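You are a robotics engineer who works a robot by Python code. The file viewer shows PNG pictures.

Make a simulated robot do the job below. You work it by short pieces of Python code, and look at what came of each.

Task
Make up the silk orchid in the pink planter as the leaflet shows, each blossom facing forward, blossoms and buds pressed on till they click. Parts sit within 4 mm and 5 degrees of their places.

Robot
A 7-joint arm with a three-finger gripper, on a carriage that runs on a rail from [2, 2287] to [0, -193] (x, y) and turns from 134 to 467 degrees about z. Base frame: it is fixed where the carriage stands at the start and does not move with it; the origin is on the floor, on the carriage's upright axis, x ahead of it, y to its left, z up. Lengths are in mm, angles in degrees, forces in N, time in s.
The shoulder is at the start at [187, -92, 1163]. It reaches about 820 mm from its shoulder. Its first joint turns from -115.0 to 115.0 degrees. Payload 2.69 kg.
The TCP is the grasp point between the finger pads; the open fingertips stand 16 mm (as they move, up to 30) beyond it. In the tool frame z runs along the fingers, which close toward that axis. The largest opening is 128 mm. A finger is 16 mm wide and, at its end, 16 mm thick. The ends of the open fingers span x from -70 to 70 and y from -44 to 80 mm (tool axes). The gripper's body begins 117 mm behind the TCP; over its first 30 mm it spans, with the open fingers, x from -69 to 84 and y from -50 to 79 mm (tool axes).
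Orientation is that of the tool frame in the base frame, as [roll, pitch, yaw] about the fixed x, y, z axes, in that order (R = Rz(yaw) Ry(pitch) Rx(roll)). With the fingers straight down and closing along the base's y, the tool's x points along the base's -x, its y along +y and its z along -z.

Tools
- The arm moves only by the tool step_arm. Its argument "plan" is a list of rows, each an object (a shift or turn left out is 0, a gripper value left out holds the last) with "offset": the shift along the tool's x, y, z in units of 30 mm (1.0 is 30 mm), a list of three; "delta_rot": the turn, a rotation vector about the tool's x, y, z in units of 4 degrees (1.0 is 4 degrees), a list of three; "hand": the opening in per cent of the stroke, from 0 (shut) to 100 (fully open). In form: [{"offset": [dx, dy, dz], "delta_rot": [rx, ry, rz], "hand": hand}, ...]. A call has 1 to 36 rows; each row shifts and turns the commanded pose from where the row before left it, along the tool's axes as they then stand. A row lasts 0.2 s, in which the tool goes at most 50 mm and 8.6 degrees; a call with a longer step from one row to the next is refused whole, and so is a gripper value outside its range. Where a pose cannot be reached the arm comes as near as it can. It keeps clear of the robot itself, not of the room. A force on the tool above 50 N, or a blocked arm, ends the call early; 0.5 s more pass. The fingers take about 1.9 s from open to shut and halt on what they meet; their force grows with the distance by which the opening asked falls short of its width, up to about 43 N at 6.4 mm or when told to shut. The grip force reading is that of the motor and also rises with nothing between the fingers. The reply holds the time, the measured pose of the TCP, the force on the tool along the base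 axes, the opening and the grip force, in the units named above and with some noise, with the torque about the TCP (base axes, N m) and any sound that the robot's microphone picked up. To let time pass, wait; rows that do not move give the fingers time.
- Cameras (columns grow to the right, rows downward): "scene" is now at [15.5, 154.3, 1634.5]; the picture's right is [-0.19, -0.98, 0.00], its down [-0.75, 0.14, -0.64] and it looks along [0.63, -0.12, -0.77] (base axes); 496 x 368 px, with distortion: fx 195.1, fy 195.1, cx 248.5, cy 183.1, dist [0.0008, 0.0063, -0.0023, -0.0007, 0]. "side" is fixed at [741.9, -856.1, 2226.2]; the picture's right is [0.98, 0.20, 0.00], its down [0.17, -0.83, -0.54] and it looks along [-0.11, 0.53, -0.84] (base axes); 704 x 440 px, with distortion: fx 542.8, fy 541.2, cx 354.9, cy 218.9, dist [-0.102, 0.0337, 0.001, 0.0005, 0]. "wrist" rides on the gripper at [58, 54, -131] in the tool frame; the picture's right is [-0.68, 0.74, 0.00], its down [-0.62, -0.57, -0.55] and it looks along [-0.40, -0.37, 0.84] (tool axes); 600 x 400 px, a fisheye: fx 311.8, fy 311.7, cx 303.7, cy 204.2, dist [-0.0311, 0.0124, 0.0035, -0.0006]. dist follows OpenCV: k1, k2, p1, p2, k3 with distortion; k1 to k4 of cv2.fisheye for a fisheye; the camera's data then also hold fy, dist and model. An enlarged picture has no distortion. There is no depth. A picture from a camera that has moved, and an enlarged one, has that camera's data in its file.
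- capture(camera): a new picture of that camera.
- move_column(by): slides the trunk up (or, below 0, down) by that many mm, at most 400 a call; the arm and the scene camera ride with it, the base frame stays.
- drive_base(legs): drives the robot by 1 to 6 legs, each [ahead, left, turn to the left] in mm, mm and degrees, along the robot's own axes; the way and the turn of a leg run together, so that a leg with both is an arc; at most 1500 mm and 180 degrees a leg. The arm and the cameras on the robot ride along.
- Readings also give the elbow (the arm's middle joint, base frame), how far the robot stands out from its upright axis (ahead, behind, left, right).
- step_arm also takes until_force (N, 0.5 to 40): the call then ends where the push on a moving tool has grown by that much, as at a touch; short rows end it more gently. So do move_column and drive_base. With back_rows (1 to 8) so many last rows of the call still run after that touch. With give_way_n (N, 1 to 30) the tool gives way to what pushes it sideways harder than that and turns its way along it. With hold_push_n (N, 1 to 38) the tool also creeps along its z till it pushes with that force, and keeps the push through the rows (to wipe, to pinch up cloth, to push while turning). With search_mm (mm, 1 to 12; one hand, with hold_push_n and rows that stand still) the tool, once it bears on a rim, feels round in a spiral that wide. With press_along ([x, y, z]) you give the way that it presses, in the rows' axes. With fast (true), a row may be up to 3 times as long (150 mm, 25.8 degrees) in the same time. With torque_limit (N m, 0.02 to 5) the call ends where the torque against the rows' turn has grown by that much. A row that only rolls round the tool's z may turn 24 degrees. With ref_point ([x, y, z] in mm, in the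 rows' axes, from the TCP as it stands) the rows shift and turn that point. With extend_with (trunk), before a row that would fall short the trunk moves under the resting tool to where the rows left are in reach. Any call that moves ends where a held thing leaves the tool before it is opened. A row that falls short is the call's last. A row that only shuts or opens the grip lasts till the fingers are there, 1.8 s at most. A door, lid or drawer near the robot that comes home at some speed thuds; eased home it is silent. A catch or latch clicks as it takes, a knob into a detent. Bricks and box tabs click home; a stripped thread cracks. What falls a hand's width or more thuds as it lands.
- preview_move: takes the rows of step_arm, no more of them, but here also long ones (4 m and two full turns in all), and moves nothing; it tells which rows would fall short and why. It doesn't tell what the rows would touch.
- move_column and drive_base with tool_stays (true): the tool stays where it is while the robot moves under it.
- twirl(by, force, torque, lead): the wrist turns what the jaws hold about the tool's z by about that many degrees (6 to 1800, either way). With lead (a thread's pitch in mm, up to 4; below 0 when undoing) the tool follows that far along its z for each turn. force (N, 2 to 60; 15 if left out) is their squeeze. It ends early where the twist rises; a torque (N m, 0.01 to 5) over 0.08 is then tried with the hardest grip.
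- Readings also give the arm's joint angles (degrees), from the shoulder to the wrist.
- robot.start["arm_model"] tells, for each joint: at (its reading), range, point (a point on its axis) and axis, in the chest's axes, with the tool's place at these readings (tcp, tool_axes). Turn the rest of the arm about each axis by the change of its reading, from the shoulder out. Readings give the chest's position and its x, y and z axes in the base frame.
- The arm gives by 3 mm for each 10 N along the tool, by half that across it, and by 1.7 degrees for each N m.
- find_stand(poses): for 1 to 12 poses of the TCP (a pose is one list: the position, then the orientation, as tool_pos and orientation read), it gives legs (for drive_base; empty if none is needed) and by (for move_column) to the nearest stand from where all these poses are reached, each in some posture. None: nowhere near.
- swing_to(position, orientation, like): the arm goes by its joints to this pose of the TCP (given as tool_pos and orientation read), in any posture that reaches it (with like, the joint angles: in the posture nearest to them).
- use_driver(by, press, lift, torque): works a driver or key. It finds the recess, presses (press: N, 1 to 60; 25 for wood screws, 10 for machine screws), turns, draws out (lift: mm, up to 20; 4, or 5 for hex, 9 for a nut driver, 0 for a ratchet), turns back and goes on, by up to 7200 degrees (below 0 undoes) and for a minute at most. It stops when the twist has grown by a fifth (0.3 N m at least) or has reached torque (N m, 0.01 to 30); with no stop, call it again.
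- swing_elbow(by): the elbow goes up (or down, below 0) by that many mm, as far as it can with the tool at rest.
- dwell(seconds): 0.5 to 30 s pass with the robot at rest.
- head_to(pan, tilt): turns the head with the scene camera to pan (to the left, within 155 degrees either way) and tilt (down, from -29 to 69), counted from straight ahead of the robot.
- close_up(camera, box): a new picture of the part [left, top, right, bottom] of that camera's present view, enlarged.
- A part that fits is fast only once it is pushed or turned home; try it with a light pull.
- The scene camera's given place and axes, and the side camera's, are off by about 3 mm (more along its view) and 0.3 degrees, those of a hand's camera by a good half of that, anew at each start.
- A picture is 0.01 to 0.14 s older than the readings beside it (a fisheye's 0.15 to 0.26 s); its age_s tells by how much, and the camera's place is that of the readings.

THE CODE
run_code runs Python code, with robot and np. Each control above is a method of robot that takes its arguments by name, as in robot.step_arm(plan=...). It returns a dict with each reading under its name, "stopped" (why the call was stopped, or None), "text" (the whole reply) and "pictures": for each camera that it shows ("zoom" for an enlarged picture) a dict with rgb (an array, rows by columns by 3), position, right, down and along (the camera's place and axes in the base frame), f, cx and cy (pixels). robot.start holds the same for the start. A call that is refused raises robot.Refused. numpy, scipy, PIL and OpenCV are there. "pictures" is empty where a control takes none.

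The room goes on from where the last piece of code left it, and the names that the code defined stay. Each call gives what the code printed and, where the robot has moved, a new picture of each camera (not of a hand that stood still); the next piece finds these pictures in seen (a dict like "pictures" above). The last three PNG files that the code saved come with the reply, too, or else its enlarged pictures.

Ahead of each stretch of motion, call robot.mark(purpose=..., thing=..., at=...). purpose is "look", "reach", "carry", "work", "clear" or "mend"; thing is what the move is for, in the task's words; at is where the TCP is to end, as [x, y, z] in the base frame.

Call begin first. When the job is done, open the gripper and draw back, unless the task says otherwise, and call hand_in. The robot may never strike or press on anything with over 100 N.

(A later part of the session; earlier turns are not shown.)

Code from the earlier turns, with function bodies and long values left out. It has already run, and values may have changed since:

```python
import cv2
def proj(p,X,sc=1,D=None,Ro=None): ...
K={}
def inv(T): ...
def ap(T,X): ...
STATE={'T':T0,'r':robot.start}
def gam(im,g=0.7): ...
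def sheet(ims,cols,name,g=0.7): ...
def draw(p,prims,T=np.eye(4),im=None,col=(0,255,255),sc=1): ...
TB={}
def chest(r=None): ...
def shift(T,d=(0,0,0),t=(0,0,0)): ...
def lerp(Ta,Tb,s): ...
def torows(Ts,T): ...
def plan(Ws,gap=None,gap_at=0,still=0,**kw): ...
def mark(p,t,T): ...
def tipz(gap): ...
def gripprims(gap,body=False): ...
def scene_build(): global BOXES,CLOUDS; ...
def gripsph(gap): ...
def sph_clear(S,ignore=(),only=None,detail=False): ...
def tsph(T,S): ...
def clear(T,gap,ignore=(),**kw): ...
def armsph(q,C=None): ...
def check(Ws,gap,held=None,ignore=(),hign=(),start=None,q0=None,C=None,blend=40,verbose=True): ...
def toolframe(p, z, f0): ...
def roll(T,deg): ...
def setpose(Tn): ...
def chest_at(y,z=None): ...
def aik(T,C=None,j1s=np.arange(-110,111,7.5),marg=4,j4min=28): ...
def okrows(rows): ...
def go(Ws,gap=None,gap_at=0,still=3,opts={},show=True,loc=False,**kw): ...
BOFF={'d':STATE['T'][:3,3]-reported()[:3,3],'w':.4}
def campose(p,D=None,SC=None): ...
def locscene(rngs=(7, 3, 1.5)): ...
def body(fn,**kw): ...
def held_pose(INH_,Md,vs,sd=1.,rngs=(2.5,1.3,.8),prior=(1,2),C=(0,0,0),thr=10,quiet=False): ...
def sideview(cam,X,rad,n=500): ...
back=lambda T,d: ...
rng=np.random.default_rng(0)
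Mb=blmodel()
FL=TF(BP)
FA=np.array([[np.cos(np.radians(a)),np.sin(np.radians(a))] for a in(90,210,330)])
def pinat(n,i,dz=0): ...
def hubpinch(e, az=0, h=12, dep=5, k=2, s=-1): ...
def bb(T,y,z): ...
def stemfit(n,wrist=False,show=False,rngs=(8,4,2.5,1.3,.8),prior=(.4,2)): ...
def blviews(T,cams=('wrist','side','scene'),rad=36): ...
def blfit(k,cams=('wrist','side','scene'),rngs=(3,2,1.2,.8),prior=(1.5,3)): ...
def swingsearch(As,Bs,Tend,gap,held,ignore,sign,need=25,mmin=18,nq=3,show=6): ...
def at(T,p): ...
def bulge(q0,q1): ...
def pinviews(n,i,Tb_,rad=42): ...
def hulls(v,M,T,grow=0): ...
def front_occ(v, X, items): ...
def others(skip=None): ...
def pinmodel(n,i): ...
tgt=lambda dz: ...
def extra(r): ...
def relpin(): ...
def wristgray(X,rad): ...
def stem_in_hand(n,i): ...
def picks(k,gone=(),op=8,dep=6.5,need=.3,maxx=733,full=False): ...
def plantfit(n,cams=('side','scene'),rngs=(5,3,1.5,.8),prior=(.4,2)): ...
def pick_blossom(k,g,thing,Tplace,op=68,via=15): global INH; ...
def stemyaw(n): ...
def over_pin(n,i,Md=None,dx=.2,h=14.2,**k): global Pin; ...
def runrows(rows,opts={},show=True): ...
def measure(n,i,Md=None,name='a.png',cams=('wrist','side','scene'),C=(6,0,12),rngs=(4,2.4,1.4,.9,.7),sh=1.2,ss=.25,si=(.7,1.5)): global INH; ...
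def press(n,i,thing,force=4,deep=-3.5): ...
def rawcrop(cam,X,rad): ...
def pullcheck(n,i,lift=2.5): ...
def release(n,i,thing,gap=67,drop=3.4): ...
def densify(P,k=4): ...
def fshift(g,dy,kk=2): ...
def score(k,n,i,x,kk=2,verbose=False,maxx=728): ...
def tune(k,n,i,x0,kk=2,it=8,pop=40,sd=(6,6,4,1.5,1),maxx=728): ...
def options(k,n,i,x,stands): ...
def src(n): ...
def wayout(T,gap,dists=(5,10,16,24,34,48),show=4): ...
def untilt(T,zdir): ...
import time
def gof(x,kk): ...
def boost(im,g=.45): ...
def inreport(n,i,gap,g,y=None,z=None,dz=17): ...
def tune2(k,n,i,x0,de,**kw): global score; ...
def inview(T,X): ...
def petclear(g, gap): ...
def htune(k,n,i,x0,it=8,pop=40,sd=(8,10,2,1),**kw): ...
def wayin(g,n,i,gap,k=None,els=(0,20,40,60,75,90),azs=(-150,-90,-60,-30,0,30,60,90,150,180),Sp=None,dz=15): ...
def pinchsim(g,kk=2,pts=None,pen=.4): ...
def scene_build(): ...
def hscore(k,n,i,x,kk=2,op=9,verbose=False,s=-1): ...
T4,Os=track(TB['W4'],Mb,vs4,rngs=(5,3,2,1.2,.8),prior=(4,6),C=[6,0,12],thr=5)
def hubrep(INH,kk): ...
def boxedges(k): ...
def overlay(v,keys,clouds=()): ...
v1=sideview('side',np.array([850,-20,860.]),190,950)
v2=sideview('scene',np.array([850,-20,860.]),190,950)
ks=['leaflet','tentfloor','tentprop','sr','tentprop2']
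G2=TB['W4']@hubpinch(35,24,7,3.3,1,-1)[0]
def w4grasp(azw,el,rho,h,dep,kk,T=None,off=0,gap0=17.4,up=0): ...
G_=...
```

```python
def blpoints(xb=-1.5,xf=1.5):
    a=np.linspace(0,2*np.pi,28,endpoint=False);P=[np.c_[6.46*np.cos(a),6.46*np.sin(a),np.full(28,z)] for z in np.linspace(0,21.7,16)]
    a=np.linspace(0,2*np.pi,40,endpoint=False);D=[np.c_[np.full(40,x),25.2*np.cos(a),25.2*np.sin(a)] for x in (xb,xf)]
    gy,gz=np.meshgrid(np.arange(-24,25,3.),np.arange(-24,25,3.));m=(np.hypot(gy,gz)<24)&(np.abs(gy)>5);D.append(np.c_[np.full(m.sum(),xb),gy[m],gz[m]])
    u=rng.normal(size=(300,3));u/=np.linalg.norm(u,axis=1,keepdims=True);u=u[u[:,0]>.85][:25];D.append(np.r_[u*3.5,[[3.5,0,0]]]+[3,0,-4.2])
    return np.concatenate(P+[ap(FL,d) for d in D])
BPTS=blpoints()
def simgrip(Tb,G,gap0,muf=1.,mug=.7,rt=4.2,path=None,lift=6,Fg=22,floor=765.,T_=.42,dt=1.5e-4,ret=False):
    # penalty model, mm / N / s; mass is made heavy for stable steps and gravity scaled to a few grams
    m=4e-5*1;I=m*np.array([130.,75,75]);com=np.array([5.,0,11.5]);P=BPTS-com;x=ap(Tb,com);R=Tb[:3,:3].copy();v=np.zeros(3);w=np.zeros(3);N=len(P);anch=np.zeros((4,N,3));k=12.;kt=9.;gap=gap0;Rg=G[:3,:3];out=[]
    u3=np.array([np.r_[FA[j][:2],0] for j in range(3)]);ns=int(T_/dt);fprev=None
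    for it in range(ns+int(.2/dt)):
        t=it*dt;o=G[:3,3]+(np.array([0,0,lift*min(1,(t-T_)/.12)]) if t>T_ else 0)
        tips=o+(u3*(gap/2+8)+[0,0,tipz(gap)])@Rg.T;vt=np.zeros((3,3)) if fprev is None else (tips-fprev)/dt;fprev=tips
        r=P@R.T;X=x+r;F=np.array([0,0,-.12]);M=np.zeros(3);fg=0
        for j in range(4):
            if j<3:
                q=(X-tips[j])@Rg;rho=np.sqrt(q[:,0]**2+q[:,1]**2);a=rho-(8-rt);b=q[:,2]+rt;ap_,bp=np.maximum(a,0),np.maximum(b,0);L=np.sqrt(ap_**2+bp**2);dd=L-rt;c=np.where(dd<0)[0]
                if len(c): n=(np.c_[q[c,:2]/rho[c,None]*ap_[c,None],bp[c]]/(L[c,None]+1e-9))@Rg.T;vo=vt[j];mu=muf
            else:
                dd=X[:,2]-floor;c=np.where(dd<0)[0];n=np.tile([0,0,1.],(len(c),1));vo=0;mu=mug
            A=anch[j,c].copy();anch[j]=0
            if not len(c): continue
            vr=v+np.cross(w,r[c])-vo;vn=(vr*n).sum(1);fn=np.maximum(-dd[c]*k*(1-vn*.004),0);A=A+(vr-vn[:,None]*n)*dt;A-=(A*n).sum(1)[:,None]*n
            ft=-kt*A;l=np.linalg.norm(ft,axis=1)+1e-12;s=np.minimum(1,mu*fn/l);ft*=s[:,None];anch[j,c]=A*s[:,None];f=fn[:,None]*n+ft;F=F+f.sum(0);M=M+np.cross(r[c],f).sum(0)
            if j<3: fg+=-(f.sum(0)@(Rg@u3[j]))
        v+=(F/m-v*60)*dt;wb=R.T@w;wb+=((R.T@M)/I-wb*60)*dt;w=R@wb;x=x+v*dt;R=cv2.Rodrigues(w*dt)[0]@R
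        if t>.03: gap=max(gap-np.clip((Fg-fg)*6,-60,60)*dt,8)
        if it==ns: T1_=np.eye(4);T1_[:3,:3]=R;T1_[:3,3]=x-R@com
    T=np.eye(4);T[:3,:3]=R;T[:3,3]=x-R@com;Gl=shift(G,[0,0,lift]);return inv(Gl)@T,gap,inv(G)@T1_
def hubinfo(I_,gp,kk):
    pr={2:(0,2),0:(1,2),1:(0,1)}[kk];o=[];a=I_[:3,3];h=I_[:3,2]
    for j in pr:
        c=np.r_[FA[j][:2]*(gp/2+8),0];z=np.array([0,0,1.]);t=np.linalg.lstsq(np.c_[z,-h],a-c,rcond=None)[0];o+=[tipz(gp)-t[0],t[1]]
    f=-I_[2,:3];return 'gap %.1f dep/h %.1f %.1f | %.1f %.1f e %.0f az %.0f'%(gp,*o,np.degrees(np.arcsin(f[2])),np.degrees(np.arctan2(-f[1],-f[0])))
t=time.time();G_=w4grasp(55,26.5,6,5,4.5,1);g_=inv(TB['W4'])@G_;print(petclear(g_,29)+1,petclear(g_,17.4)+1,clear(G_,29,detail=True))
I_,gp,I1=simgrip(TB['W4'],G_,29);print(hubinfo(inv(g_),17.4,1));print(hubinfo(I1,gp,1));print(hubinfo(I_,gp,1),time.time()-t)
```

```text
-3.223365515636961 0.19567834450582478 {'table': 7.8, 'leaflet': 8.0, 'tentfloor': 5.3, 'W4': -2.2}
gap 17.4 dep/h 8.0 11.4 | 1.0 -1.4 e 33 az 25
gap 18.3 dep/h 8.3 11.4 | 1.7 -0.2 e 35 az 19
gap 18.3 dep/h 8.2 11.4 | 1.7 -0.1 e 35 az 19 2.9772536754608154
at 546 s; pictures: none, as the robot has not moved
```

```python
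def simgrip(Tb,G,gap0,kk=1,muf=1.,mug=.7,rt=4.2,lift=6,Fg=22,floor=765.,T_=.75,dt=2e-4,track=1.,speed=25,pts=None,slide=0):
    m=5e-5;I=m*np.array([130.,75,75]);com=np.array([5.,0,11.5]);P=(BPTS if pts is None else pts)-com;x=ap(Tb,com);R=Tb[:3,:3].copy();v=np.zeros(3);w=np.zeros(3);N=len(P);anch=np.zeros((4,N,3));k=10.;kt=8.;gap=gap0;Rg=G[:3,:3]
    u3=np.array([np.r_[FA[j][:2],0] for j in range(3)]);third={2:1,0:0,1:2}[kk];uw=Rg@u3[third];pw=np.cross(Rg[:,2],uw);ns=int(T_/dt);fprev=None
    for it in range(ns+int(.16/dt)):
        t=it*dt;ob=G[:3,3]+uw*max(gap-17.4,0)/4*track+pw*slide*max(gap-17.4,0)/(gap0-17.4);o=ob+(np.array([0,0,lift*min(1,(t-T_)/.1)]) if t>T_ else 0)
        tips=o+(u3*(gap/2+8)+[0,0,tipz(gap)])@Rg.T;vt=np.zeros((3,3)) if fprev is None else (tips-fprev)/dt;fprev=tips
        r=P@R.T;X=x+r;F=np.array([0,0,-.25]);M=np.zeros(3);fg=0
        for j in range(4):
            if j==third: continue
            if j<3:
                q=(X-tips[j])@Rg;rho=np.sqrt(q[:,0]**2+q[:,1]**2);a=rho-(8-rt);b=q[:,2]+rt;ap_,bp=np.maximum(a,0),np.maximum(b,0);L=np.sqrt(ap_**2+bp**2);dd=L-rt;c=np.where(dd<0)[0]
                if len(c): n=(np.c_[q[c,:2]/rho[c,None]*ap_[c,None],bp[c]]/(L[c,None]+1e-9))@Rg.T;vo=vt[j];mu=muf
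            else:
                dd=X[:,2]-floor;c=np.where(dd<0)[0];n=np.tile([0,0,1.],(len(c),1));vo=0;mu=mug
            A=anch[j,c].copy();anch[j]=0
            if not len(c): continue
            rc=r[c];vr=v+np.c_[w[1]*rc[:,2]-w[2]*rc[:,1],w[2]*rc[:,0]-w[0]*rc[:,2],w[0]*rc[:,1]-w[1]*rc[:,0]]-vo;vn=(vr*n).sum(1);fn=np.maximum(-dd[c]*k*(1-vn*.004),0);A=A+(vr-vn[:,None]*n)*dt;A-=(A*n).sum(1)[:,None]*n
            ft=-kt*A;l=np.sqrt((ft**2).sum(1))+1e-12;s=np.minimum(1,mu*fn/l);ft*=s[:,None];anch[j,c]=A*s[:,None];f=fn[:,None]*n+ft;F=F+f.sum(0);Mm=rc.T@f;M=M+[Mm[1,2]-Mm[2,1],Mm[2,0]-Mm[0,2],Mm[0,1]-Mm[1,0]]
            if j<3: fg+=f.sum(0)@(Rg@u3[j])*-1
        v+=(F/m-v*30)*dt;wb=R.T@w;wb+=((R.T@M)/I-wb*30)*dt;w=R@wb;x=x+v*dt;R=cv2.Rodrigues(w*dt)[0]@R
        if t>.06: gap=max(gap-np.clip((Fg-fg)*4,-speed,speed)*dt,8)
    T=np.eye(4);T[:3,:3]=R;T[:3,3]=x-R@com;Gl=G.copy();Gl[:3,3]=o;return inv(Gl)@T,gap
def fclear(Tb,G,gap,pts=None):
    Q=ap(inv(G)@Tb,BPTS if pts is None else pts);o=[]
    for j in range(3):
        q=Q-np.r_[FA[j][:2]*(gap/2+8),tipz(gap)];d=np.hypot(np.maximum(np.hypot(q[:,0],q[:,1])-3.8,0),np.maximum(q[:,2]+4.2,0))-4.2;o.append((d[:448].min(),d[448:].min()))
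    return np.array(o).min(0)
def opened(G,gap,kk=1): return shift(G,G[:3,:3]@np.r_[FA[{2:1,0:0,1:2}[kk]][:2],0]*(gap-17.4)/4)
for rho in (4,10):
  for h,dep in ((6,4.5),(8,4.)):
    for off in (-4,-2,0,2,4):
        G_=w4grasp(55,26.5,rho,h,dep,1,off=off)
        gap0=next((gp for gp in np.arange(22,45,1.) if min(fclear(TB['W4'],back(opened(G_,gp),s),gp)[0] for s in (0,3,6,10))>1.8),45)
        I_,gp=simgrip(TB['W4'],G_,gap0,T_=.25+(gap0-15)/25)
        print(rho,h,dep,off,'open',gap0,'petal',fclear(TB['W4'],opened(G_,gap0),gap0)[1].round(1),hubinfo(I_,gp,1))
```

```text
4 6 4.5 -4 open 35.0 petal -1.0 gap 15.6 dep/h 1.1 2.6 | -4.2 -6.4 e 36 az 20
4 6 4.5 -2 open 30.0 petal -0.7 gap 15.7 dep/h 0.9 2.9 | -4.5 -6.4 e 36 az 21
4 6 4.5 0 open 25.0 petal -0.3 gap 18.4 dep/h 8.1 12.1 | 1.3 -0.3 e 33 az 24
4 6 4.5 2 open 29.0 petal -0.3 gap 18.2 dep/h 8.1 11.3 | 1.6 -0.4 e 34 az 23
4 6 4.5 4 open 34.0 petal -0.4 gap 17.9 dep/h 7.8 10.4 | 1.9 -0.1 e 34 az 22
4 8 4.0 -4 open 35.0 petal -0.9 gap 18.6 dep/h 8.5 14.0 | 1.1 1.0 e 35 az 19
4 8 4.0 -2 open 30.0 petal -1.1 gap 18.2 dep/h 7.8 13.0 | 1.0 1.0 e 35 az 20
4 8 4.0 0 open 25.0 petal -0.4 gap 18.6 dep/h 7.9 14.3 | 0.9 1.3 e 33 az 23
4 8 4.0 2 open 29.0 petal -0.5 gap 18.3 dep/h 7.6 13.8 | 0.8 1.4 e 34 az 23
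4 8 4.0 4 open 34.0 petal -0.5 gap 18.3 dep/h 7.6 13.4 | 0.9 1.2 e 33 az 23
10 6 4.5 -4 open 33.0 petal -2.4 gap 17.4 dep/h 8.0 9.3 | 3.2 1.5 e 37 az 14
10 6 4.5 -2 open 28.0 petal -2.4 gap 17.8 dep/h 8.2 10.6 | 2.6 0.8 e 35 az 18
10 6 4.5 0 open 24.0 petal -1.4 gap 17.4 dep/h 7.6 9.0 | 3.0 0.9 e 36 az 17
10 6 4.5 2 open 28.0 petal -1.5 gap 17.1 dep/h 7.1 7.8 | 3.1 1.1 e 36 az 17
10 6 4.5 4 open 33.0 petal -1.7 gap 17.2 dep/h 7.2 7.1 | 3.2 0.1 e 35 az 18
10 8 4.0 -4 open 33.0 petal -3.5 gap 18.0 dep/h 8.3 14.3 | 1.8 3.1 e 36 az 18
10 8 4.0 -2 open 29.0 petal -2.6 gap 17.8 dep/h 7.7 13.3 | 1.7 3.0 e 35 az 18
10 8 4.0 0 open 24.0 petal -1.8 gap 17.7 dep/h 7.2 12.6 | 1.6 2.7 e 34 az 20
10 8 4.0 2 open 28.0 petal -1.9 gap 17.3 dep/h 6.6 11.1 | 1.9 2.8 e 35 az 19
10 8 4.0 4 open 33.0 petal -2.0 gap 17.3 dep/h 6.3 10.7 | 1.6 2.5 e 35 az 20
at 546 s; pictures: none, as the robot has not moved
```

```python
def simgrip2(Tb,G,gap0,kk=1,muf=1.,mug=.7,rt=4.2,lift=6,Fg=22,floor=765.,dt=2e-4,track=1.,speed=30,pts=None,appr=None,push=0):
    m=5e-5;I=m*np.array([130.,75,75]);com=np.array([5.,0,11.5]);P=(BPTS if pts is None else pts)-com;x=ap(Tb,com);R=Tb[:3,:3].copy();v=np.zeros(3);w=np.zeros(3);N=len(P);anch=np.zeros((4,N,3));k=10.;kt=8.;gap=gap0;Rg=G[:3,:3]
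    u3=np.array([np.r_[FA[j][:2],0] for j in range(3)]);third={2:1,0:0,1:2}[kk];uw=Rg@u3[third];appr=-Rg[:,2]*7 if appr is None else np.array(appr,float);Ta=.25;T_=Ta+.2+(gap0-15)/speed;fprev=None;give=np.zeros(3);fmax=0
    for it in range(int((T_+.16+(.15 if push else 0))/dt)):
        t=it*dt;o=G[:3,3]+uw*max(gap-17.4,0)/4*track+appr*max(0,1-t/Ta)+give+(np.array([0,0,lift*min(1,(t-T_)/.1)]) if t>T_ else 0)
        tips=o+(u3*(gap/2+8)+[0,0,tipz(gap)])@Rg.T;vt=np.zeros((3,3)) if fprev is None else (tips-fprev)/dt;fprev=tips
        r=P@R.T;X=x+r;F=np.array([0,0,-.25]);M=np.zeros(3);fg=0;Fh=np.zeros(3)
        if t>T_+.16: f=R[:,2]*push*min(1,(t-T_-.16)/.05);F=F+f;M=M+np.cross(R@(np.array([0,0,5.])-com),f)
        for j in range(4):
            if j==third: continue
            if j<3:
                q=(X-tips[j])@Rg;rho=np.sqrt(q[:,0]**2+q[:,1]**2);a=rho-(8-rt);b=q[:,2]+rt;ap_,bp=np.maximum(a,0),np.maximum(b,0);L=np.sqrt(ap_**2+bp**2);dd=L-rt;c=np.where(dd<0)[0]
                if len(c): n=(np.c_[q[c,:2]/rho[c,None]*ap_[c,None],bp[c]]/(L[c,None]+1e-9))@Rg.T;vo=vt[j];mu=muf
            else:
                dd=X[:,2]-floor;c=np.where(dd<0)[0];n=np.tile([0,0,1.],(len(c),1));vo=0;mu=mug
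            A=anch[j,c].copy();anch[j]=0
            if not len(c): continue
            rc=r[c];vr=v+np.c_[w[1]*rc[:,2]-w[2]*rc[:,1],w[2]*rc[:,0]-w[0]*rc[:,2],w[0]*rc[:,1]-w[1]*rc[:,0]]-vo;vn=(vr*n).sum(1);fn=np.maximum(-dd[c]*k*(1-vn*.004),0);A=A+(vr-vn[:,None]*n)*dt;A-=(A*n).sum(1)[:,None]*n
            ft=-kt*A;l=np.sqrt((ft**2).sum(1))+1e-12;s=np.minimum(1,mu*fn/l);ft*=s[:,None];anch[j,c]=A*s[:,None];f=fn[:,None]*n+ft;F=F+f.sum(0);Mm=rc.T@f;M=M+[Mm[1,2]-Mm[2,1],Mm[2,0]-Mm[0,2],Mm[0,1]-Mm[1,0]]
            if j<3: fg+=f.sum(0)@(Rg@u3[j])*-1;Fh-=f.sum(0)
        give+=(Fh*.17-give)*dt/.03;fmax=max(fmax,np.linalg.norm(give)/.17)
        v+=(F/m-v*30)*dt;wb=R.T@w;wb+=((R.T@M)/I-wb*30)*dt;w=R@wb;x=x+v*dt;R=cv2.Rodrigues(w*dt)[0]@R
        if t>Ta+.03: gap=max(gap-np.clip((Fg-fg)*4,-speed,speed)*dt,8)
        if gap<=8: break
    T=np.eye(4);T[:3,:3]=R;T[:3,3]=x-R@com;Gl=G.copy();Gl[:3,3]=o;return inv(Gl)@T,gap,fmax
t=time.time()
for rho in (8,14,20):
  for h,dep in ((5,4.5),(7,4.5),(7,6.5),(9,6)):
    G_=w4grasp(55.5,26.5,rho,h,dep,1);I_,gp,fm=simgrip2(TB['W4'],G_,26)
    print(rho,h,dep,'hub/petal',fclear(TB['W4'],opened(G_,26),26).round(1),'F %.1f'%fm,hubinfo(I_,gp,1),'place %.1f'%min(clear(pinat('n',4,z)@inv(I_),gp+(6 if z==0 else 0))[0] for z in (0,7,15)))
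print(time.time()-t)
```

```text
8 5 4.5 hub/petal [ 2.7 -1.1] F 0.3 gap 17.3 dep/h 6.7 9.0 | 2.2 1.0 e 35 az 19 place 4.3
8 7 4.5 hub/petal [ 2.7 -1.3] F 0.3 gap 17.3 dep/h 6.8 10.9 | 2.1 2.9 e 36 az 18 place 4.5
8 7 6.5 hub/petal [ 2.7 -2.7] F 0.5 gap 17.3 dep/h 8.5 10.7 | 4.1 3.6 e 38 az 12 place 1.5
8 9 6 hub/petal [ 2.7 -2.8] F 2.1 gap 18.4 dep/h 9.3 16.1 | 1.8 3.8 e 37 az 17 place 4.5
14 5 4.5 hub/petal [ 3.2 -2.4] F 0.3 gap 16.7 dep/h 5.2 6.3 | 3.5 3.4 e 36 az 14 place 4.2
14 7 4.5 hub/petal [ 3.3 -3.1] F 1.4 gap 17.0 dep/h 6.0 10.6 | 1.8 3.8 e 38 az 15 place 4.6
14 7 6.5 hub/petal [ 3.3 -3.6] F 3.9 gap 17.4 dep/h 8.0 13.2 | 2.1 4.3 e 42 az 14 place 2.5
14 9 6 hub/petal [ 3.3 -4.2] F 6.3 gap 17.6 dep/h 7.5 16.1 | 0.8 5.6 e 40 az 17 place 5.2
20 5 4.5 hub/petal [ 3.6 -3.6] F 3.1 gap 16.5 dep/h 3.8 6.8 | 2.5 4.7 e 40 az 12 place 4.6
20 7 4.5 hub/petal [ 3.6 -3.8] F 7.3 gap 16.7 dep/h 4.6 12.9 | -0.1 5.4 e 39 az 19 place 5.4
20 7 6.5 hub/petal [ 3.6 -4.2] F 11.9 gap 17.0 dep/h 6.0 12.8 | 0.9 5.1 e 41 az 17 place 5.2
20 9 6 hub/petal [ 3.6 -4.2] F 13.1 gap 16.6 dep/h 4.4 13.4 | 0.6 7.6 e 40 az 16 place 6.2
49.67779302597046
at 546 s; pictures: none, as the robot has not moved
```

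```python
def hubnum(I_,gp,kk):
    pr={2:(0,2),0:(1,2),1:(0,1)}[kk];o=[];a=I_[:3,3];h=I_[:3,2]
    for j in pr:
        c=np.r_[FA[j][:2]*(gp/2+8),0];z=np.array([0,0,1.]);t=np.linalg.lstsq(np.c_[z,-h],a-c,rcond=None)[0];o+=[tipz(gp)-t[0],t[1]]
    f=-I_[2,:3];return np.r_[gp,o,np.degrees(np.arcsin(f[2])),np.degrees(np.arctan2(-f[1],-f[0]))]
r2=np.random.default_rng(3);BP2=blpoints(-.6,1.5)
PERT=[dict(d=r2.normal(size=3)*.8,muf=r2.uniform(.8,1.6),mug=r2.uniform(.4,1),rt=r2.choice([4.2,4.2,6,8]),pts=[None,BP2][i%2]) for i in range(7)]
t=time.time();RES={}
for cand in ((10,5.5,5.5),(14,5,5.5),(10,5,7),(14,4,7)):
    print(cand);G_=w4grasp(55.5,26.5,cand[0],cand[1],cand[2],1)
    for p in PERT:
        I_,gp,fm=simgrip2(TB['W4'],shift(G_,p['d']),26,muf=p['muf'],mug=p['mug'],rt=p['rt'],pts=p['pts'],push=4);print('    ',p['d'].round(1),round(p['muf'],1),p['rt'],'F %.1f'%fm,hubinfo(I_,gp,1))
print(time.time()-t)
```

```text
(10, 5.5, 5.5)
     [ 1.6 -2.   0.3] 1.3 4.2 F 4.0 gap 16.9 dep/h 5.9 8.3 | 2.8 3.1 e 37 az 16
     [-1.6 -0.2 -0.7] 0.9 4.2 F 4.0 gap 17.7 dep/h 8.4 11.4 | 2.9 1.9 e 36 az 18
     [-0.3 -0.2 -0.5] 1.4 8.0 F 4.0 gap 17.1 dep/h 8.3 10.5 | 3.3 1.8 e 35 az 20
     [-0.2  0.8 -0.2] 0.8 4.2 F 4.0 gap 17.4 dep/h 8.0 8.6 | 4.0 1.4 e 34 az 19
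     [ 0.4 -0.4 -0.1] 1.3 4.2 F 4.0 gap 16.9 dep/h 6.7 7.6 | 4.2 3.6 e 37 az 12
     [-0.2  0.8 -0.7] 1.3 8.0 F 4.0 gap 17.0 dep/h 8.6 9.4 | 4.1 1.7 e 36 az 19
     [0.5 0.1 0.5] 1.4 6.0 F 4.0 gap 17.2 dep/h 7.4 8.3 | 2.6 0.2 e 36 az 19
(14, 5, 5.5)
     [ 1.6 -2.   0.3] 1.3 4.2 F 4.0 gap 16.8 dep/h 5.5 7.7 | 2.7 3.0 e 37 az 16
     [-1.6 -0.2 -0.7] 0.9 4.2 F 4.0 gap 16.9 dep/h 7.0 8.7 | 4.2 4.1 e 37 az 14
     [-0.3 -0.2 -0.5] 1.4 8.0 F 4.0 gap 16.3 dep/h 6.6 7.2 | 4.2 3.3 e 38 az 14
     [-0.2  0.8 -0.2] 0.8 4.2 F 4.0 gap 17.2 dep/h 7.7 7.8 | 4.1 1.5 e 35 az 18
     [ 0.4 -0.4 -0.1] 1.3 4.2 F 4.0 gap 16.8 dep/h 5.8 6.7 | 3.9 3.7 e 39 az 10
     [-0.2  0.8 -0.7] 1.3 8.0 F 4.0 gap 16.9 dep/h 8.3 8.3 | 4.6 1.9 e 36 az 19
     [0.5 0.1 0.5] 1.4 6.0 F 4.0 gap 16.7 dep/h 6.3 6.1 | 3.3 1.2 e 38 az 16
(10, 5, 7)
     [ 1.6 -2.   0.3] 1.3 4.2 F 4.0 gap 16.8 dep/h 6.4 6.5 | 4.9 4.1 e 38 az 9
     [-1.6 -0.2 -0.7] 0.9 4.2 F 4.0 gap 17.3 dep/h 9.3 9.9 | 5.0 2.9 e 38 az 13
     [-0.3 -0.2 -0.5] 1.4 8.0 F 4.0 gap 17.2 dep/h 9.7 9.2 | 4.9 1.3 e 38 az 15
     [-0.2  0.8 -0.2] 0.8 4.2 F 4.0 gap 17.5 dep/h 9.8 8.4 | 5.2 0.8 e 36 az 15
     [ 0.4 -0.4 -0.1] 1.3 4.2 F 4.0 gap 17.1 dep/h 8.4 7.7 | 5.0 2.4 e 39 az 9
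     [-0.2  0.8 -0.7] 1.3 8.0 F 4.0 gap 16.9 dep/h 9.5 7.7 | 6.5 2.6 e 37 az 14
     [0.5 0.1 0.5] 1.4 6.0 F 4.0 gap 16.9 dep/h 7.9 6.2 | 5.2 1.7 e 36 az 14
(14, 4, 7)
     [ 1.6 -2.   0.3] 1.3 4.2 F 4.0 gap 16.7 dep/h 5.4 4.3 | 5.6 4.5 e 38 az 7
     [-1.6 -0.2 -0.7] 0.9 4.2 F 4.0 gap 16.9 dep/h 8.2 7.2 | 5.6 3.0 e 38 az 11
     [-0.3 -0.2 -0.5] 1.4 8.0 F 4.0 gap 16.7 dep/h 8.4 6.4 | 5.7 2.0 e 39 az 12
     [-0.2  0.8 -0.2] 0.8 4.2 F 4.0 gap 16.7 dep/h 7.3 4.4 | 6.7 3.4 e 37 az 9
     [ 0.4 -0.4 -0.1] 1.3 4.2 F 4.0 gap 16.8 dep/h 6.9 5.3 | 5.7 3.4 e 41 az 6
     [-0.2  0.8 -0.7] 1.3 8.0 F 4.0 gap 16.7 dep/h 8.7 5.1 | 7.2 2.6 e 38 az 11
     [0.5 0.1 0.5] 1.4 6.0 F 4.0 gap 16.7 dep/h 6.7 3.3 | 5.9 2.0 e 38 az 9
144.47723817825317
at 546 s; pictures: none, as the robot has not moved
```

```python
PW4=dict(azw=55.5,el=26.5,rho=11.5,h=5.2,dep=6.3)
G=w4grasp(kk=1,**PW4);Go=opened(G,26);print(ap(G,[0,0,-280]).round(1),ap(Go,[0,0,-280]).round(1),G[:3,3].round(1))
for s in (0,10,20,35,50,75,100,130): print(s,clear(back(Go,s),26,detail=True))
C=chest();print(C.round(3))
for z in (900,925,950):
    S=aik(Go,chest_at(C[1,3],z),j1s=np.arange(-20,21,2.));print(z,[(round(m),q.round().astype(int).tolist()) for m,q in S if q[5]>0][:3])
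print(robot.preview_move(plan=torows([lerp(STATE['T'],Go,.5),Go],STATE['T']))['text'])
```

```text
[ 736.8 -159.8  924.6] [ 737.  -158.8  926.5] [878.7  46.7 799.6]
0 {'table': 8.2, 'leaflet': 4.6, 'tentfloor': 5.7, 'tentprop': 13.9, 'W4': -2.1}
10 {'table': 12.6, 'leaflet': 5.4, 'tentfloor': 10.1, 'W4': 3.5}
20 {'leaflet': 5.4, 'tentfloor': 14.6, 'W4': 7.4}
35 {'leaflet': 6.6}
50 {'leaflet': 9.2}
75 {'leaflet': 5.6}
100 {'leaflet': 12.6}
130 {}
[[   1.      0.01    0.     -0.4 ]
 [  -0.01    1.      0.   -169.7 ]
 [   0.      0.      1.   1094.1 ]
 [   0.      0.      0.      1.  ]]
900 [(5, [-2, 0, 74, 29, 50, 62, 95]), (5, [0, -2, 74, 29, 50, 61, 96]), (5, [-4, 3, 74, 29, 50, 62, 95])]
925 [(7, [-2, 0, 76, 31, 53, 60, 92]), (6, [0, -2, 76, 30, 53, 59, 92]), (6, [-4, 3, 76, 30, 53, 61, 91])]
950 [(6, [-2, 0, 79, 30, 55, 59, 89]), (6, [0, -2, 79, 30, 55, 58, 90]), (5, [-4, 3, 79, 29, 55, 60, 89])]
would fall short: row 2 (row 2: the arm can't take that pose from this posture; short by 34.0 mm and 3.0 degrees; the last pose is in reach with the trunk moved by -150.0 mm; with extend_with the robot looks for a place from which the rows are in reach)
at 546 s; pictures: scene, wrist, side
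```

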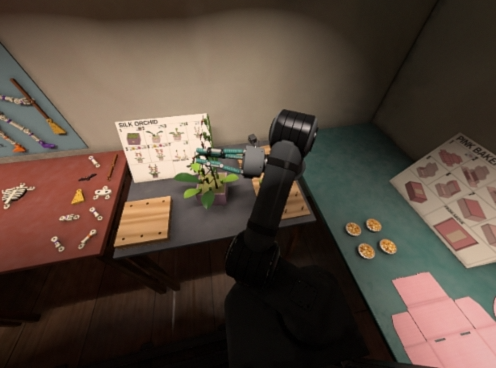

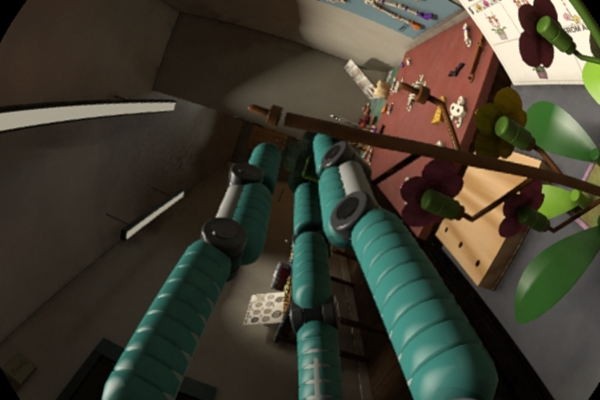

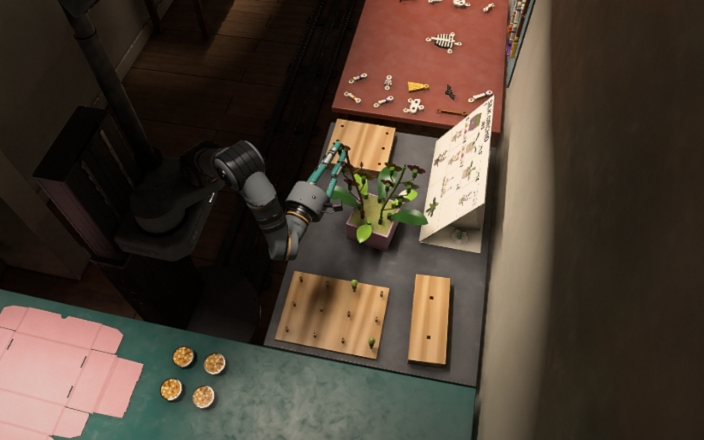

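```python
PW4=dict(azw=55,el=26,rho=11,h=5.2,dep=6.3);G=w4grasp(kk=1,**PW4);Go=opened(G,26);print(ap(Go,[0,0,-280]).round(1),clear(Go,26,detail=True))
dap=np.array([-.4,-.86,.3]);dap/=np.linalg.norm(dap)
for s in (0,10,20,35,50,75,100,130): print(s,clear(shift(Go,dap*s),26,('W4',),detail=True),np.hypot(*(ap(shift(Go,dap*s),[0,0,-280])[:2]-[59.6,-170.4])).round(1))
T0=STATE['T'].copy();T1=shift(T0,np.array([-.45,-.89,-.05])*45);Tp=shift(Go,dap*110)
Th=at(lerp(T0,Tp,.7),[610,-150,1075]);W1=[T1,at(lerp(T1,Th,.4),[520,-110,1105]),Th];a1=dict(v=[12,26,30],w=7,blend=[14,60])
q=check(W1,24,blend=a1['blend']);print(okrows(plan(W1,**a1)))
print([('%.0f %s'%clear(shift(Th,[0,0,-s]),26)[:2],'%.0f %s'%sph_clear(armsph(q,chest_at(-170,1094-s)))[:2]) for s in (0,50,100,140,170)])
check([at(lerp(Th,Tp,.7),[750,-105,880]),Tp],26,start=shift(Th,[0,0,-168]),q0=q,C=chest_at(-170,926),blend=50)
```

```text
[ 734.4 -158.5  924.1] {'table': 8.3, 'leaflet': 4.7, 'tentfloor': 5.8, 'tentprop': 14.3, 'W4': -1.9}
0 {'table': 8.3, 'leaflet': 4.7, 'tentfloor': 5.8, 'tentprop': 14.3} 674.9
10 {'table': 11.3, 'leaflet': 7.6, 'tentfloor': 8.8} 670.8
20 {'table': 14.4, 'sr': 14.0, 'leaflet': 9.2, 'tentfloor': 11.9} 666.8
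35 {'sr': 11.7, 'leaflet': 13.0} 661.0
50 {} 655.5
75 {} 646.8
100 {} 639.0
130 {} 630.6
  leg 0 {'hand': (1.0, 'n5', 0.0)}
  leg 1 {'hand': (29.8, 'stem_n', 1.0)}
  leg 2 {}
  ik err 0.1 q [-32.  76.  42.  90.  30. 112.  32.]
(True, 'every row is in reach')
[('133 stem_g', '273 n5'), ('120 c', '258 peg02'), ('75 c', '209 peg02'), ('44 c', '170 peg02'), ('31 c', '141 peg02')]
  leg 0 {'hand': (30.4, 'c', 0.08)}
  leg 1 {'hand': (35.1, 'sr', 1.85)}
  ik err 0.1 q [-22.  38.  65.  47.  50.  76.  74.]
at 546 s; pictures: scene, wrist, side
```

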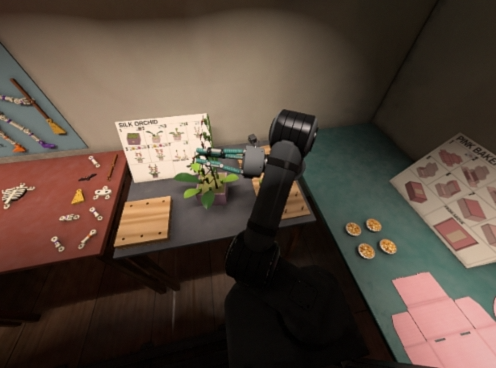

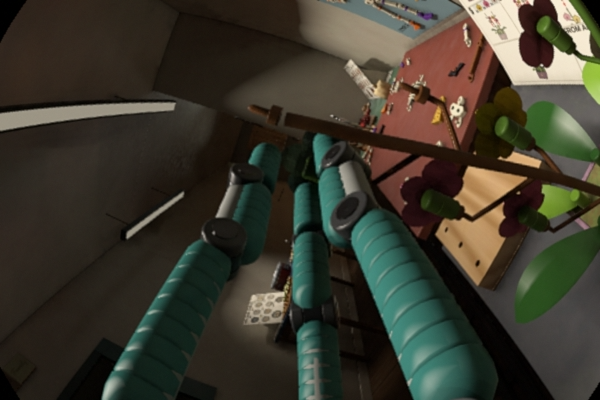

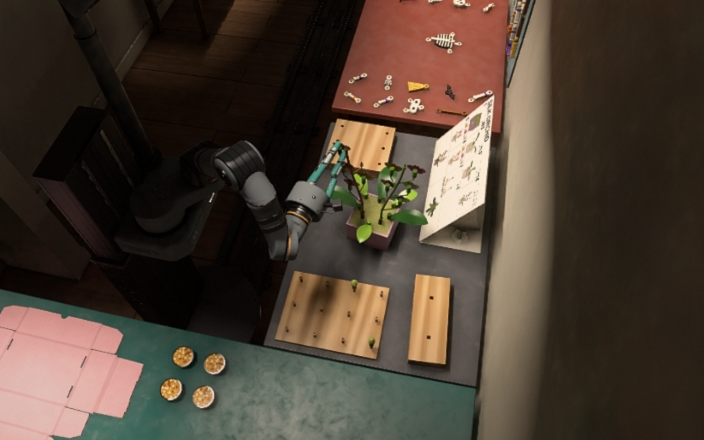

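```python
Th=at(Th,[670,-150,1070]);W1=[T1,at(lerp(T1,Th,.4),[535,-115,1105]),Th]
check(W1,24,blend=a1['blend'])
mark('reach','white blossom',G)
go(W1,gap=27,gap_at=1.3,still=0,**a1)
q=np.array(STATE['r']['joint angles']);C=chest()
cl=[min(clear(shift(STATE['T'],[0,0,-s]),27)[0],sph_clear(armsph(q,chest_at(C[1,3],C[2,3]-s)))[0]) for s in (0,50,100,140,170)];print(np.round(cl))
if min(cl)>25:
    body(robot.move_column,by=-168);locscene()
    W=[shift(Go,dap*125+[0,0,8]),shift(Go,dap*85)];check(W,27,blend=20)
    go(W,v=[28,14],w=7,blend=20,loc=True)
    ims=blfit('W4');sheet([cv2.resize(m,(600,600)) for m in ims],3,'a.png')
```

```text
leg 0 {'hand': (1.0, 'n5', 0.0)}
  leg 1 {'hand': (32.9, 'stem_n', 1.09)}
  leg 2 {}
  ik err 0.1 q [-27.  66.  49.  77.  35. 109.  41.]
t 549.8 pos [673.5, -152.6, 1068.9] F [0.0, 0.6, 0.4] M [0.04, -0.04, -0.04] gap 27.2 gf 0.1 q [-26, 65, 49, 77, 35, 109, 40] 
   pose [ 670.91 -150.34 1069.69] err [ 0.91 -0.34 -0.31] [ 0.03 -0.11  0.01]
[116. 117.  86.  66.  50.]
t 552.4 pos [672.8, -150.6, 901.8] F [-0.6, 0.2, -0.4] M [0.02, 0.01, 0.04] gap 27.2 gf 0.1 q [-27, 66, 49, 77, 35, 109, 40] 
   chest [-2.0, -169.5, 925.0] base [-0.6, -168.9, -0.7] 
   head camera offset [ 0.01  0.07  0.84 -0.04  0.02  0.01] med 0.35 531
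  leg 0 {'hand': (37.6, 'sr', 0.92)}
  leg 1 {'hand': (25.2, 'leaflet', 2.0)}
  ik err 0.1 q [-22.  34.  68.  43.  51.  73.  77.]
t 555.5 pos [843.2, -24.1, 824.7] F [-0.1, 0.28, 0.0] M [0.01, -0.03, -0.01] gap 27.2 gf 0.1 q [-21, 34, 67, 45, 51, 73, 76] 
   seen: shift [-2.17  2.08  0.85] [ 0.   -0.    0.01] sd [0.71 0.48 0.81] n 32 / 32 sr:32
   pose [842.2  -23.44 827.07] err [-2.39  2.41  0.03] [0.04 0.03 0.04]
W4 moved [-0.61 -2.58  4.73] [0.1 0.3 0.3]
at 556 s; pictures: scene, wrist, side, z.png, a.png
```

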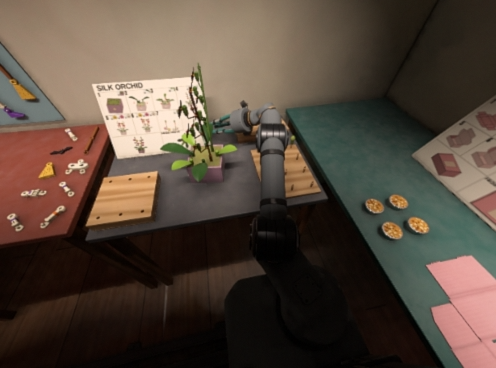

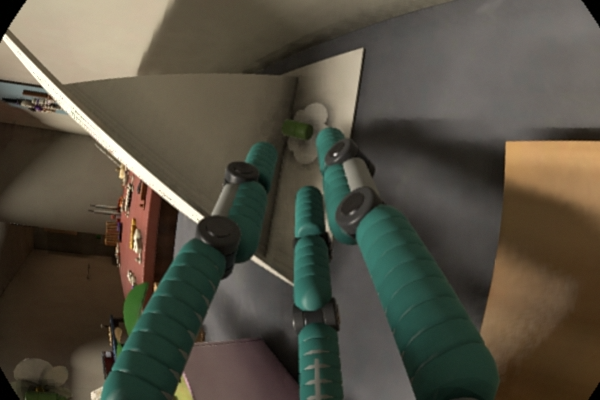

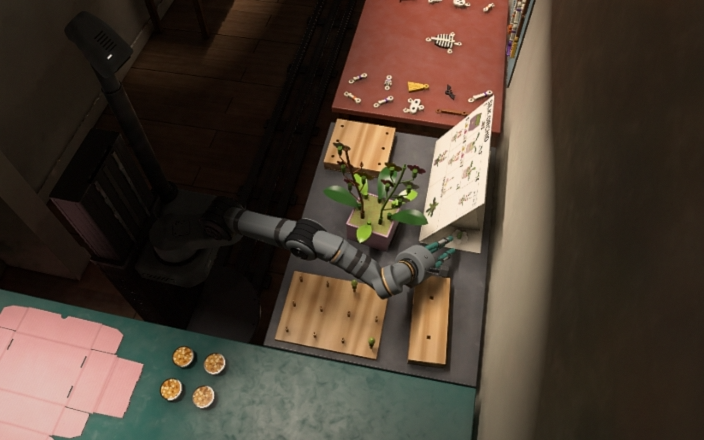

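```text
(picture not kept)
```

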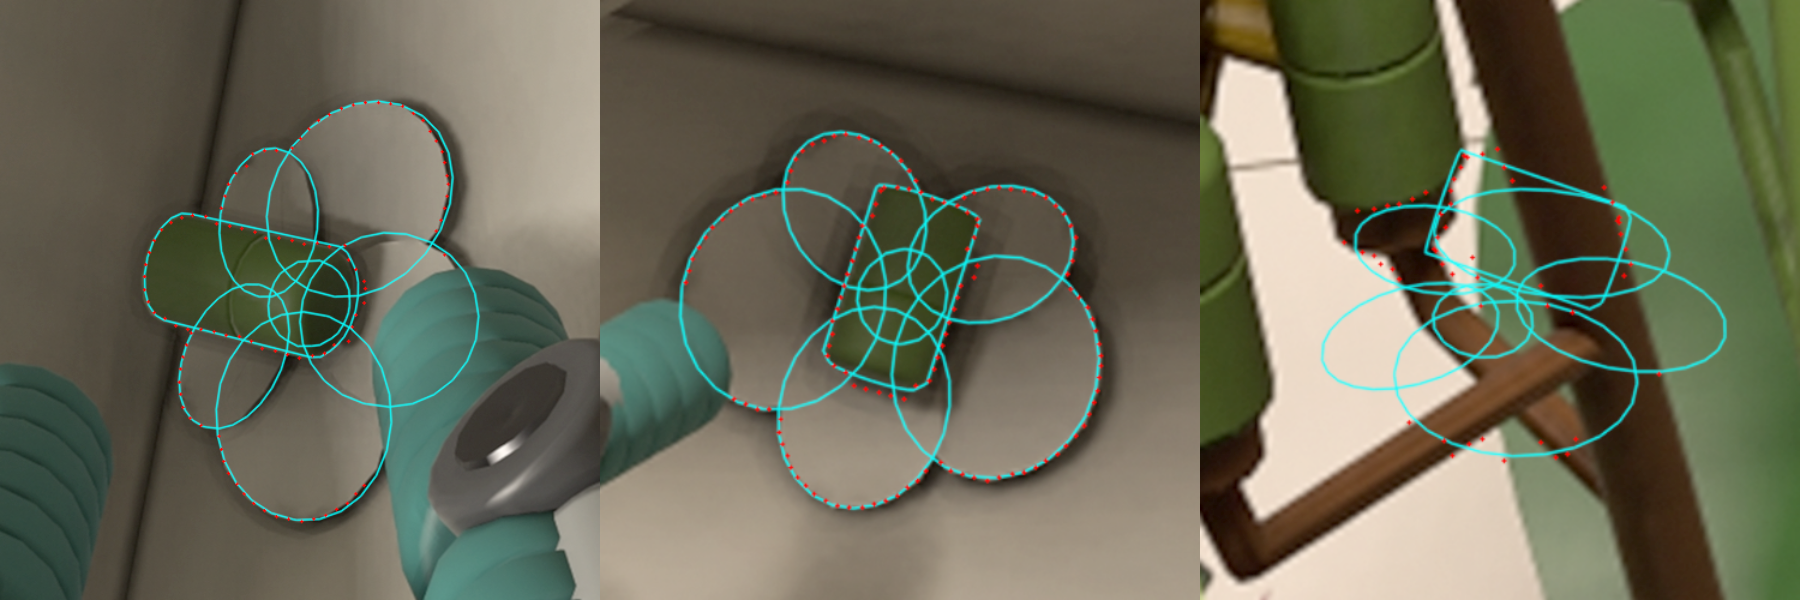

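```python
TB['W4']=T4;scene_build()
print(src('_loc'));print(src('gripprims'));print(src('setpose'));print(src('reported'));print(BOFF)
def handviews(rad=70,n=900,P=(0,0,-10)):
    return [v for v in [sideview(c,ap(STATE['T'],P),rad,n) for c in ('side','scene')] if v is not None]
hv=handviews();sheet([draw(v,gripprims(STATE['r']['finger_gap'],False),STATE['T'],im=gam(v['rgb']).copy()) for v in hv],2,'a.png')
```

```text
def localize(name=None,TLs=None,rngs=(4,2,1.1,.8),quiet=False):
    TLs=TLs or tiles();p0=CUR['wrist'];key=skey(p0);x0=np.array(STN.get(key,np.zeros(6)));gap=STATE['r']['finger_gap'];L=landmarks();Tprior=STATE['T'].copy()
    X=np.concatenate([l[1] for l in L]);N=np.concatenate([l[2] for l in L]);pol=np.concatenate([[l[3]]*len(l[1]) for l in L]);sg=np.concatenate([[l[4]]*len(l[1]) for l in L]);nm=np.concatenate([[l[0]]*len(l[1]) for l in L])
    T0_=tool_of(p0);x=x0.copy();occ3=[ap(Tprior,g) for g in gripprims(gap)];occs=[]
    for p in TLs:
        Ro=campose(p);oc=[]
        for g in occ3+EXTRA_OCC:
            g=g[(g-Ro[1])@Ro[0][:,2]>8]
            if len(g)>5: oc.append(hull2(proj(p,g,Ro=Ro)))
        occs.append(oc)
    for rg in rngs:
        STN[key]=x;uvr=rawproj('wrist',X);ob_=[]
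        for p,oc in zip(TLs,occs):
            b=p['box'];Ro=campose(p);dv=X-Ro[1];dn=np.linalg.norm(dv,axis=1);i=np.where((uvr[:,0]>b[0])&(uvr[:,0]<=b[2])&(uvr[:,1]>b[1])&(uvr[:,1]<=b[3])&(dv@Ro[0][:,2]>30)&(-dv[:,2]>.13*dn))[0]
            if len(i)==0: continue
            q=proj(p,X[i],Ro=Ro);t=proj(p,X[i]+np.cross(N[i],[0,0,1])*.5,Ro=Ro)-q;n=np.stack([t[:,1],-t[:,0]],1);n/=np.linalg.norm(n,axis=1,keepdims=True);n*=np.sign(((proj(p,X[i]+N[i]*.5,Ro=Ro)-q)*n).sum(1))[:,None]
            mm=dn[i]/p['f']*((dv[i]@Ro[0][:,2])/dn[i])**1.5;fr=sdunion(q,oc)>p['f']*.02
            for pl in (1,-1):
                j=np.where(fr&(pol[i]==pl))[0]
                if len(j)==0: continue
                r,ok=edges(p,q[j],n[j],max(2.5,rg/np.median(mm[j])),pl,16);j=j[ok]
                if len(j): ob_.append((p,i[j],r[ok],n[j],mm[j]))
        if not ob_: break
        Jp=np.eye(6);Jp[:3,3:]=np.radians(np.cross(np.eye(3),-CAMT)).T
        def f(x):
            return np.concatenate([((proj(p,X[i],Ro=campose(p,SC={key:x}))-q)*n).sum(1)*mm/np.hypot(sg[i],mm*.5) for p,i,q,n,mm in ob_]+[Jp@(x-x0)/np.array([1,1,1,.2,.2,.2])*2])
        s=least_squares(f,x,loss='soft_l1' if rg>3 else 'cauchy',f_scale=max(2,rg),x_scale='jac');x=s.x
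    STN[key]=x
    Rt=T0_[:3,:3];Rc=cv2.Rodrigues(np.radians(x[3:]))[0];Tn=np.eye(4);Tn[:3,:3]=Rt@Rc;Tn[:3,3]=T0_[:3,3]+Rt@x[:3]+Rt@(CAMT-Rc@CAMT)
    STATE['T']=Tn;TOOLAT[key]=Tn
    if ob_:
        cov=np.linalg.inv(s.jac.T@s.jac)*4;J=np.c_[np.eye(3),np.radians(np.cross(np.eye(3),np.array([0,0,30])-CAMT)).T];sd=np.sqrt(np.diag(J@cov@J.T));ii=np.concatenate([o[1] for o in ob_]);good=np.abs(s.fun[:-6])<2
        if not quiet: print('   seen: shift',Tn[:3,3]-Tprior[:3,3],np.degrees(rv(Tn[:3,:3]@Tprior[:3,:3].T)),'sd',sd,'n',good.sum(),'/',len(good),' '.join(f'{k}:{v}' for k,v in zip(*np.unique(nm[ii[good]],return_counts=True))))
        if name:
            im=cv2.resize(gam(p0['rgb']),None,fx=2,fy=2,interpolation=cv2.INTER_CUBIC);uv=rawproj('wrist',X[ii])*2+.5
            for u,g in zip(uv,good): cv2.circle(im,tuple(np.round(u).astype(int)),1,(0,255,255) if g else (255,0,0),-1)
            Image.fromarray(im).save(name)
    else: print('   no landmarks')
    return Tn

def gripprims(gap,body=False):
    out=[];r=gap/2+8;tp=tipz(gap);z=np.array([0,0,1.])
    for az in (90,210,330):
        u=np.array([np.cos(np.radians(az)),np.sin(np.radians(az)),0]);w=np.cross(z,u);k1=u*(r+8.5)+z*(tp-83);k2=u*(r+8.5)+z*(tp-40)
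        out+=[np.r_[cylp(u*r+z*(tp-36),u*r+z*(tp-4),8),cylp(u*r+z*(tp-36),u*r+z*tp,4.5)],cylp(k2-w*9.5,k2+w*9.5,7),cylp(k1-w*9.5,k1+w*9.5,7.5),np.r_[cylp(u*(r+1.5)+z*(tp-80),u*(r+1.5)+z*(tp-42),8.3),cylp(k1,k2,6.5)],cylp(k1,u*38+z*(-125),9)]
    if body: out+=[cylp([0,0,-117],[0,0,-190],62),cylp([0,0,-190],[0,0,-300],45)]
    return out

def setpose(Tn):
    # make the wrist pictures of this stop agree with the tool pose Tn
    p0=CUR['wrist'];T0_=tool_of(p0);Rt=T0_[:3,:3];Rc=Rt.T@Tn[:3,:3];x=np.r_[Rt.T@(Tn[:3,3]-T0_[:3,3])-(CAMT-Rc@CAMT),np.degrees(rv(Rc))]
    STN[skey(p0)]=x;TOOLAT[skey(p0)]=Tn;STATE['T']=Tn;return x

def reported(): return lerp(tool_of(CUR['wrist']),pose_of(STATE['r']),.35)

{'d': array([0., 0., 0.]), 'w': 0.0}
at 556 s; pictures: a.png
```

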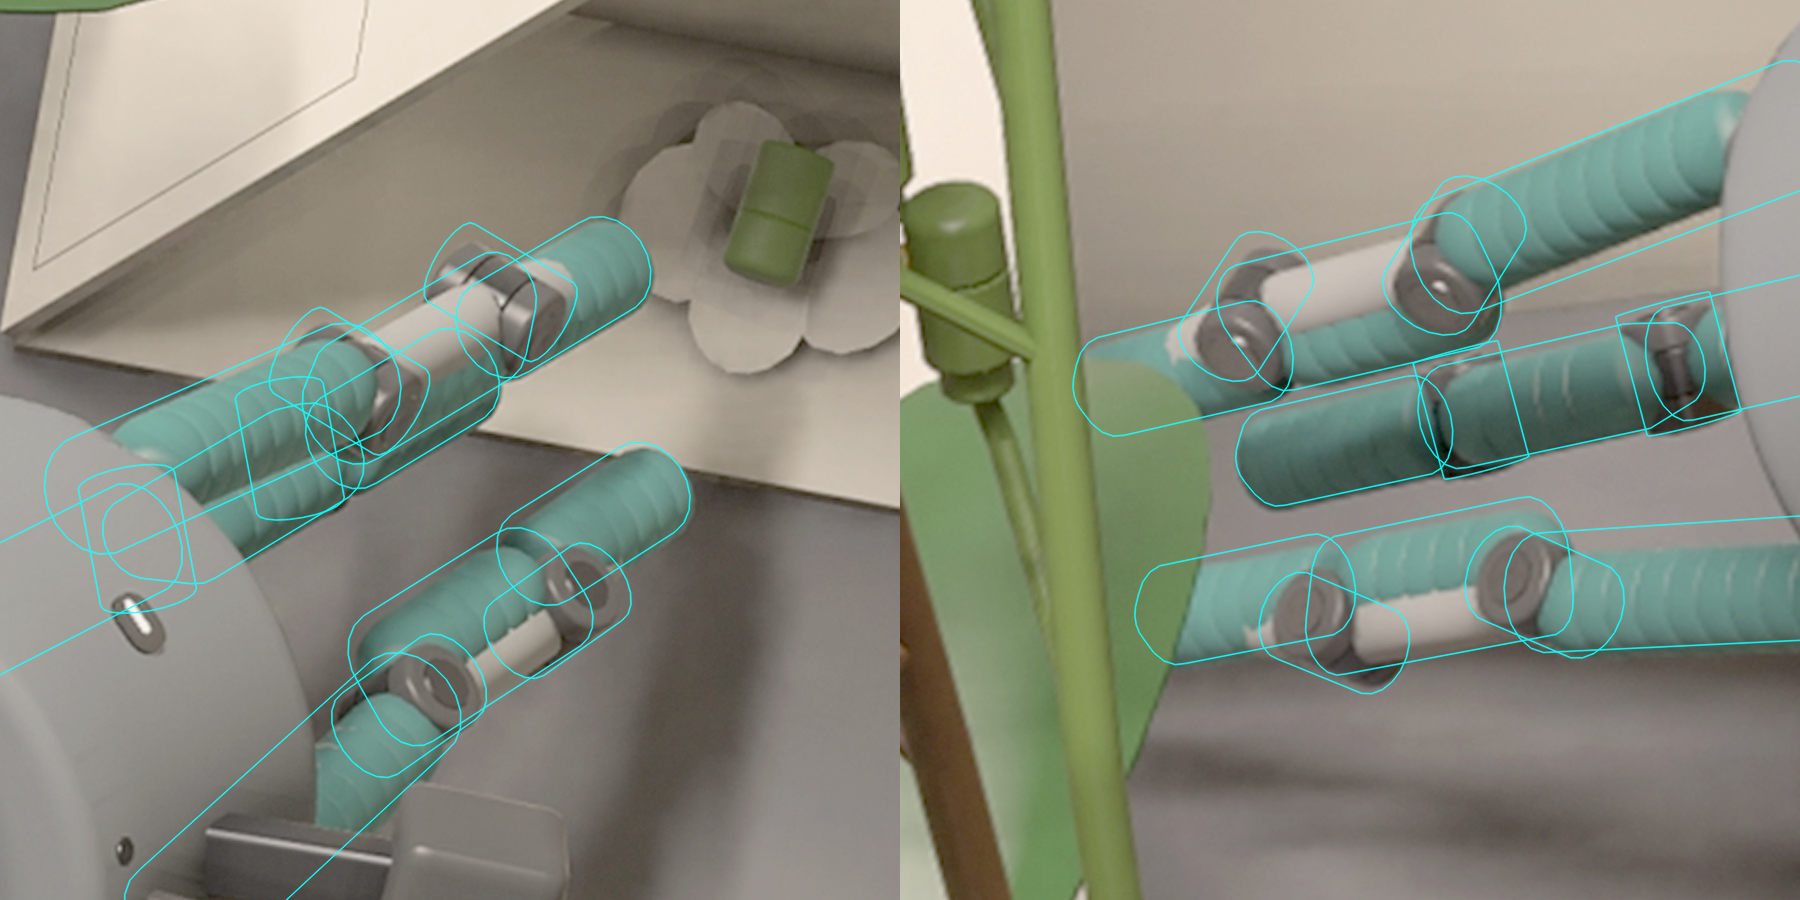

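```python
setpose(shift(STATE['T'],[0,0,-.8]))
def w4fit(name='a.png',prior=(2.5,3),sd=.7,rngs=(5,3,1.8,1.1,.8)):
    vs=blviews(TB['W4'],('wrist','side'));I1,ims=held_pose(inv(STATE['T'])@TB['W4'],Mb,vs,C=[3,0,12],rngs=rngs,prior=prior,sd=sd,thr=6)
    T=STATE['T']@I1;print('   W4 centre',ap(T,FL[:3,3]).round(2),'normal',(T@FL)[:3,0].round(3),'hub az',round(np.degrees(np.arctan2(-T[1,2],-T[0,2])),1));TB['W4']=T;scene_build();return [cv2.resize(i,(600,600)) for i in ims]
ims=w4fit()
v=sideview('wrist',np.array([850,13,850.]),110,800);v2=sideview('wrist',np.array([900,30,770.]),70,800)
sheet([cv2.resize(m,(800,800)) for m in ims]+[overlay(v,ks),overlay(v2,ks)],2,'a.png')
```

```text
held: in hand [-3.12 -0.14 -0.47 -0.11 -0.31  0.01] hand [-0.21  0.55 -0.14 -0.05 -0.02  0.01] sd [0.56 0.07 0.33 0.28 0.31 0.29 0.49 0.29 0.59] med 0.55 253
   W4 centre [889.19  55.41 773.48] normal [ 0.06  0.15 -0.99] hub az 80.4
at 556 s; pictures: a.png
```

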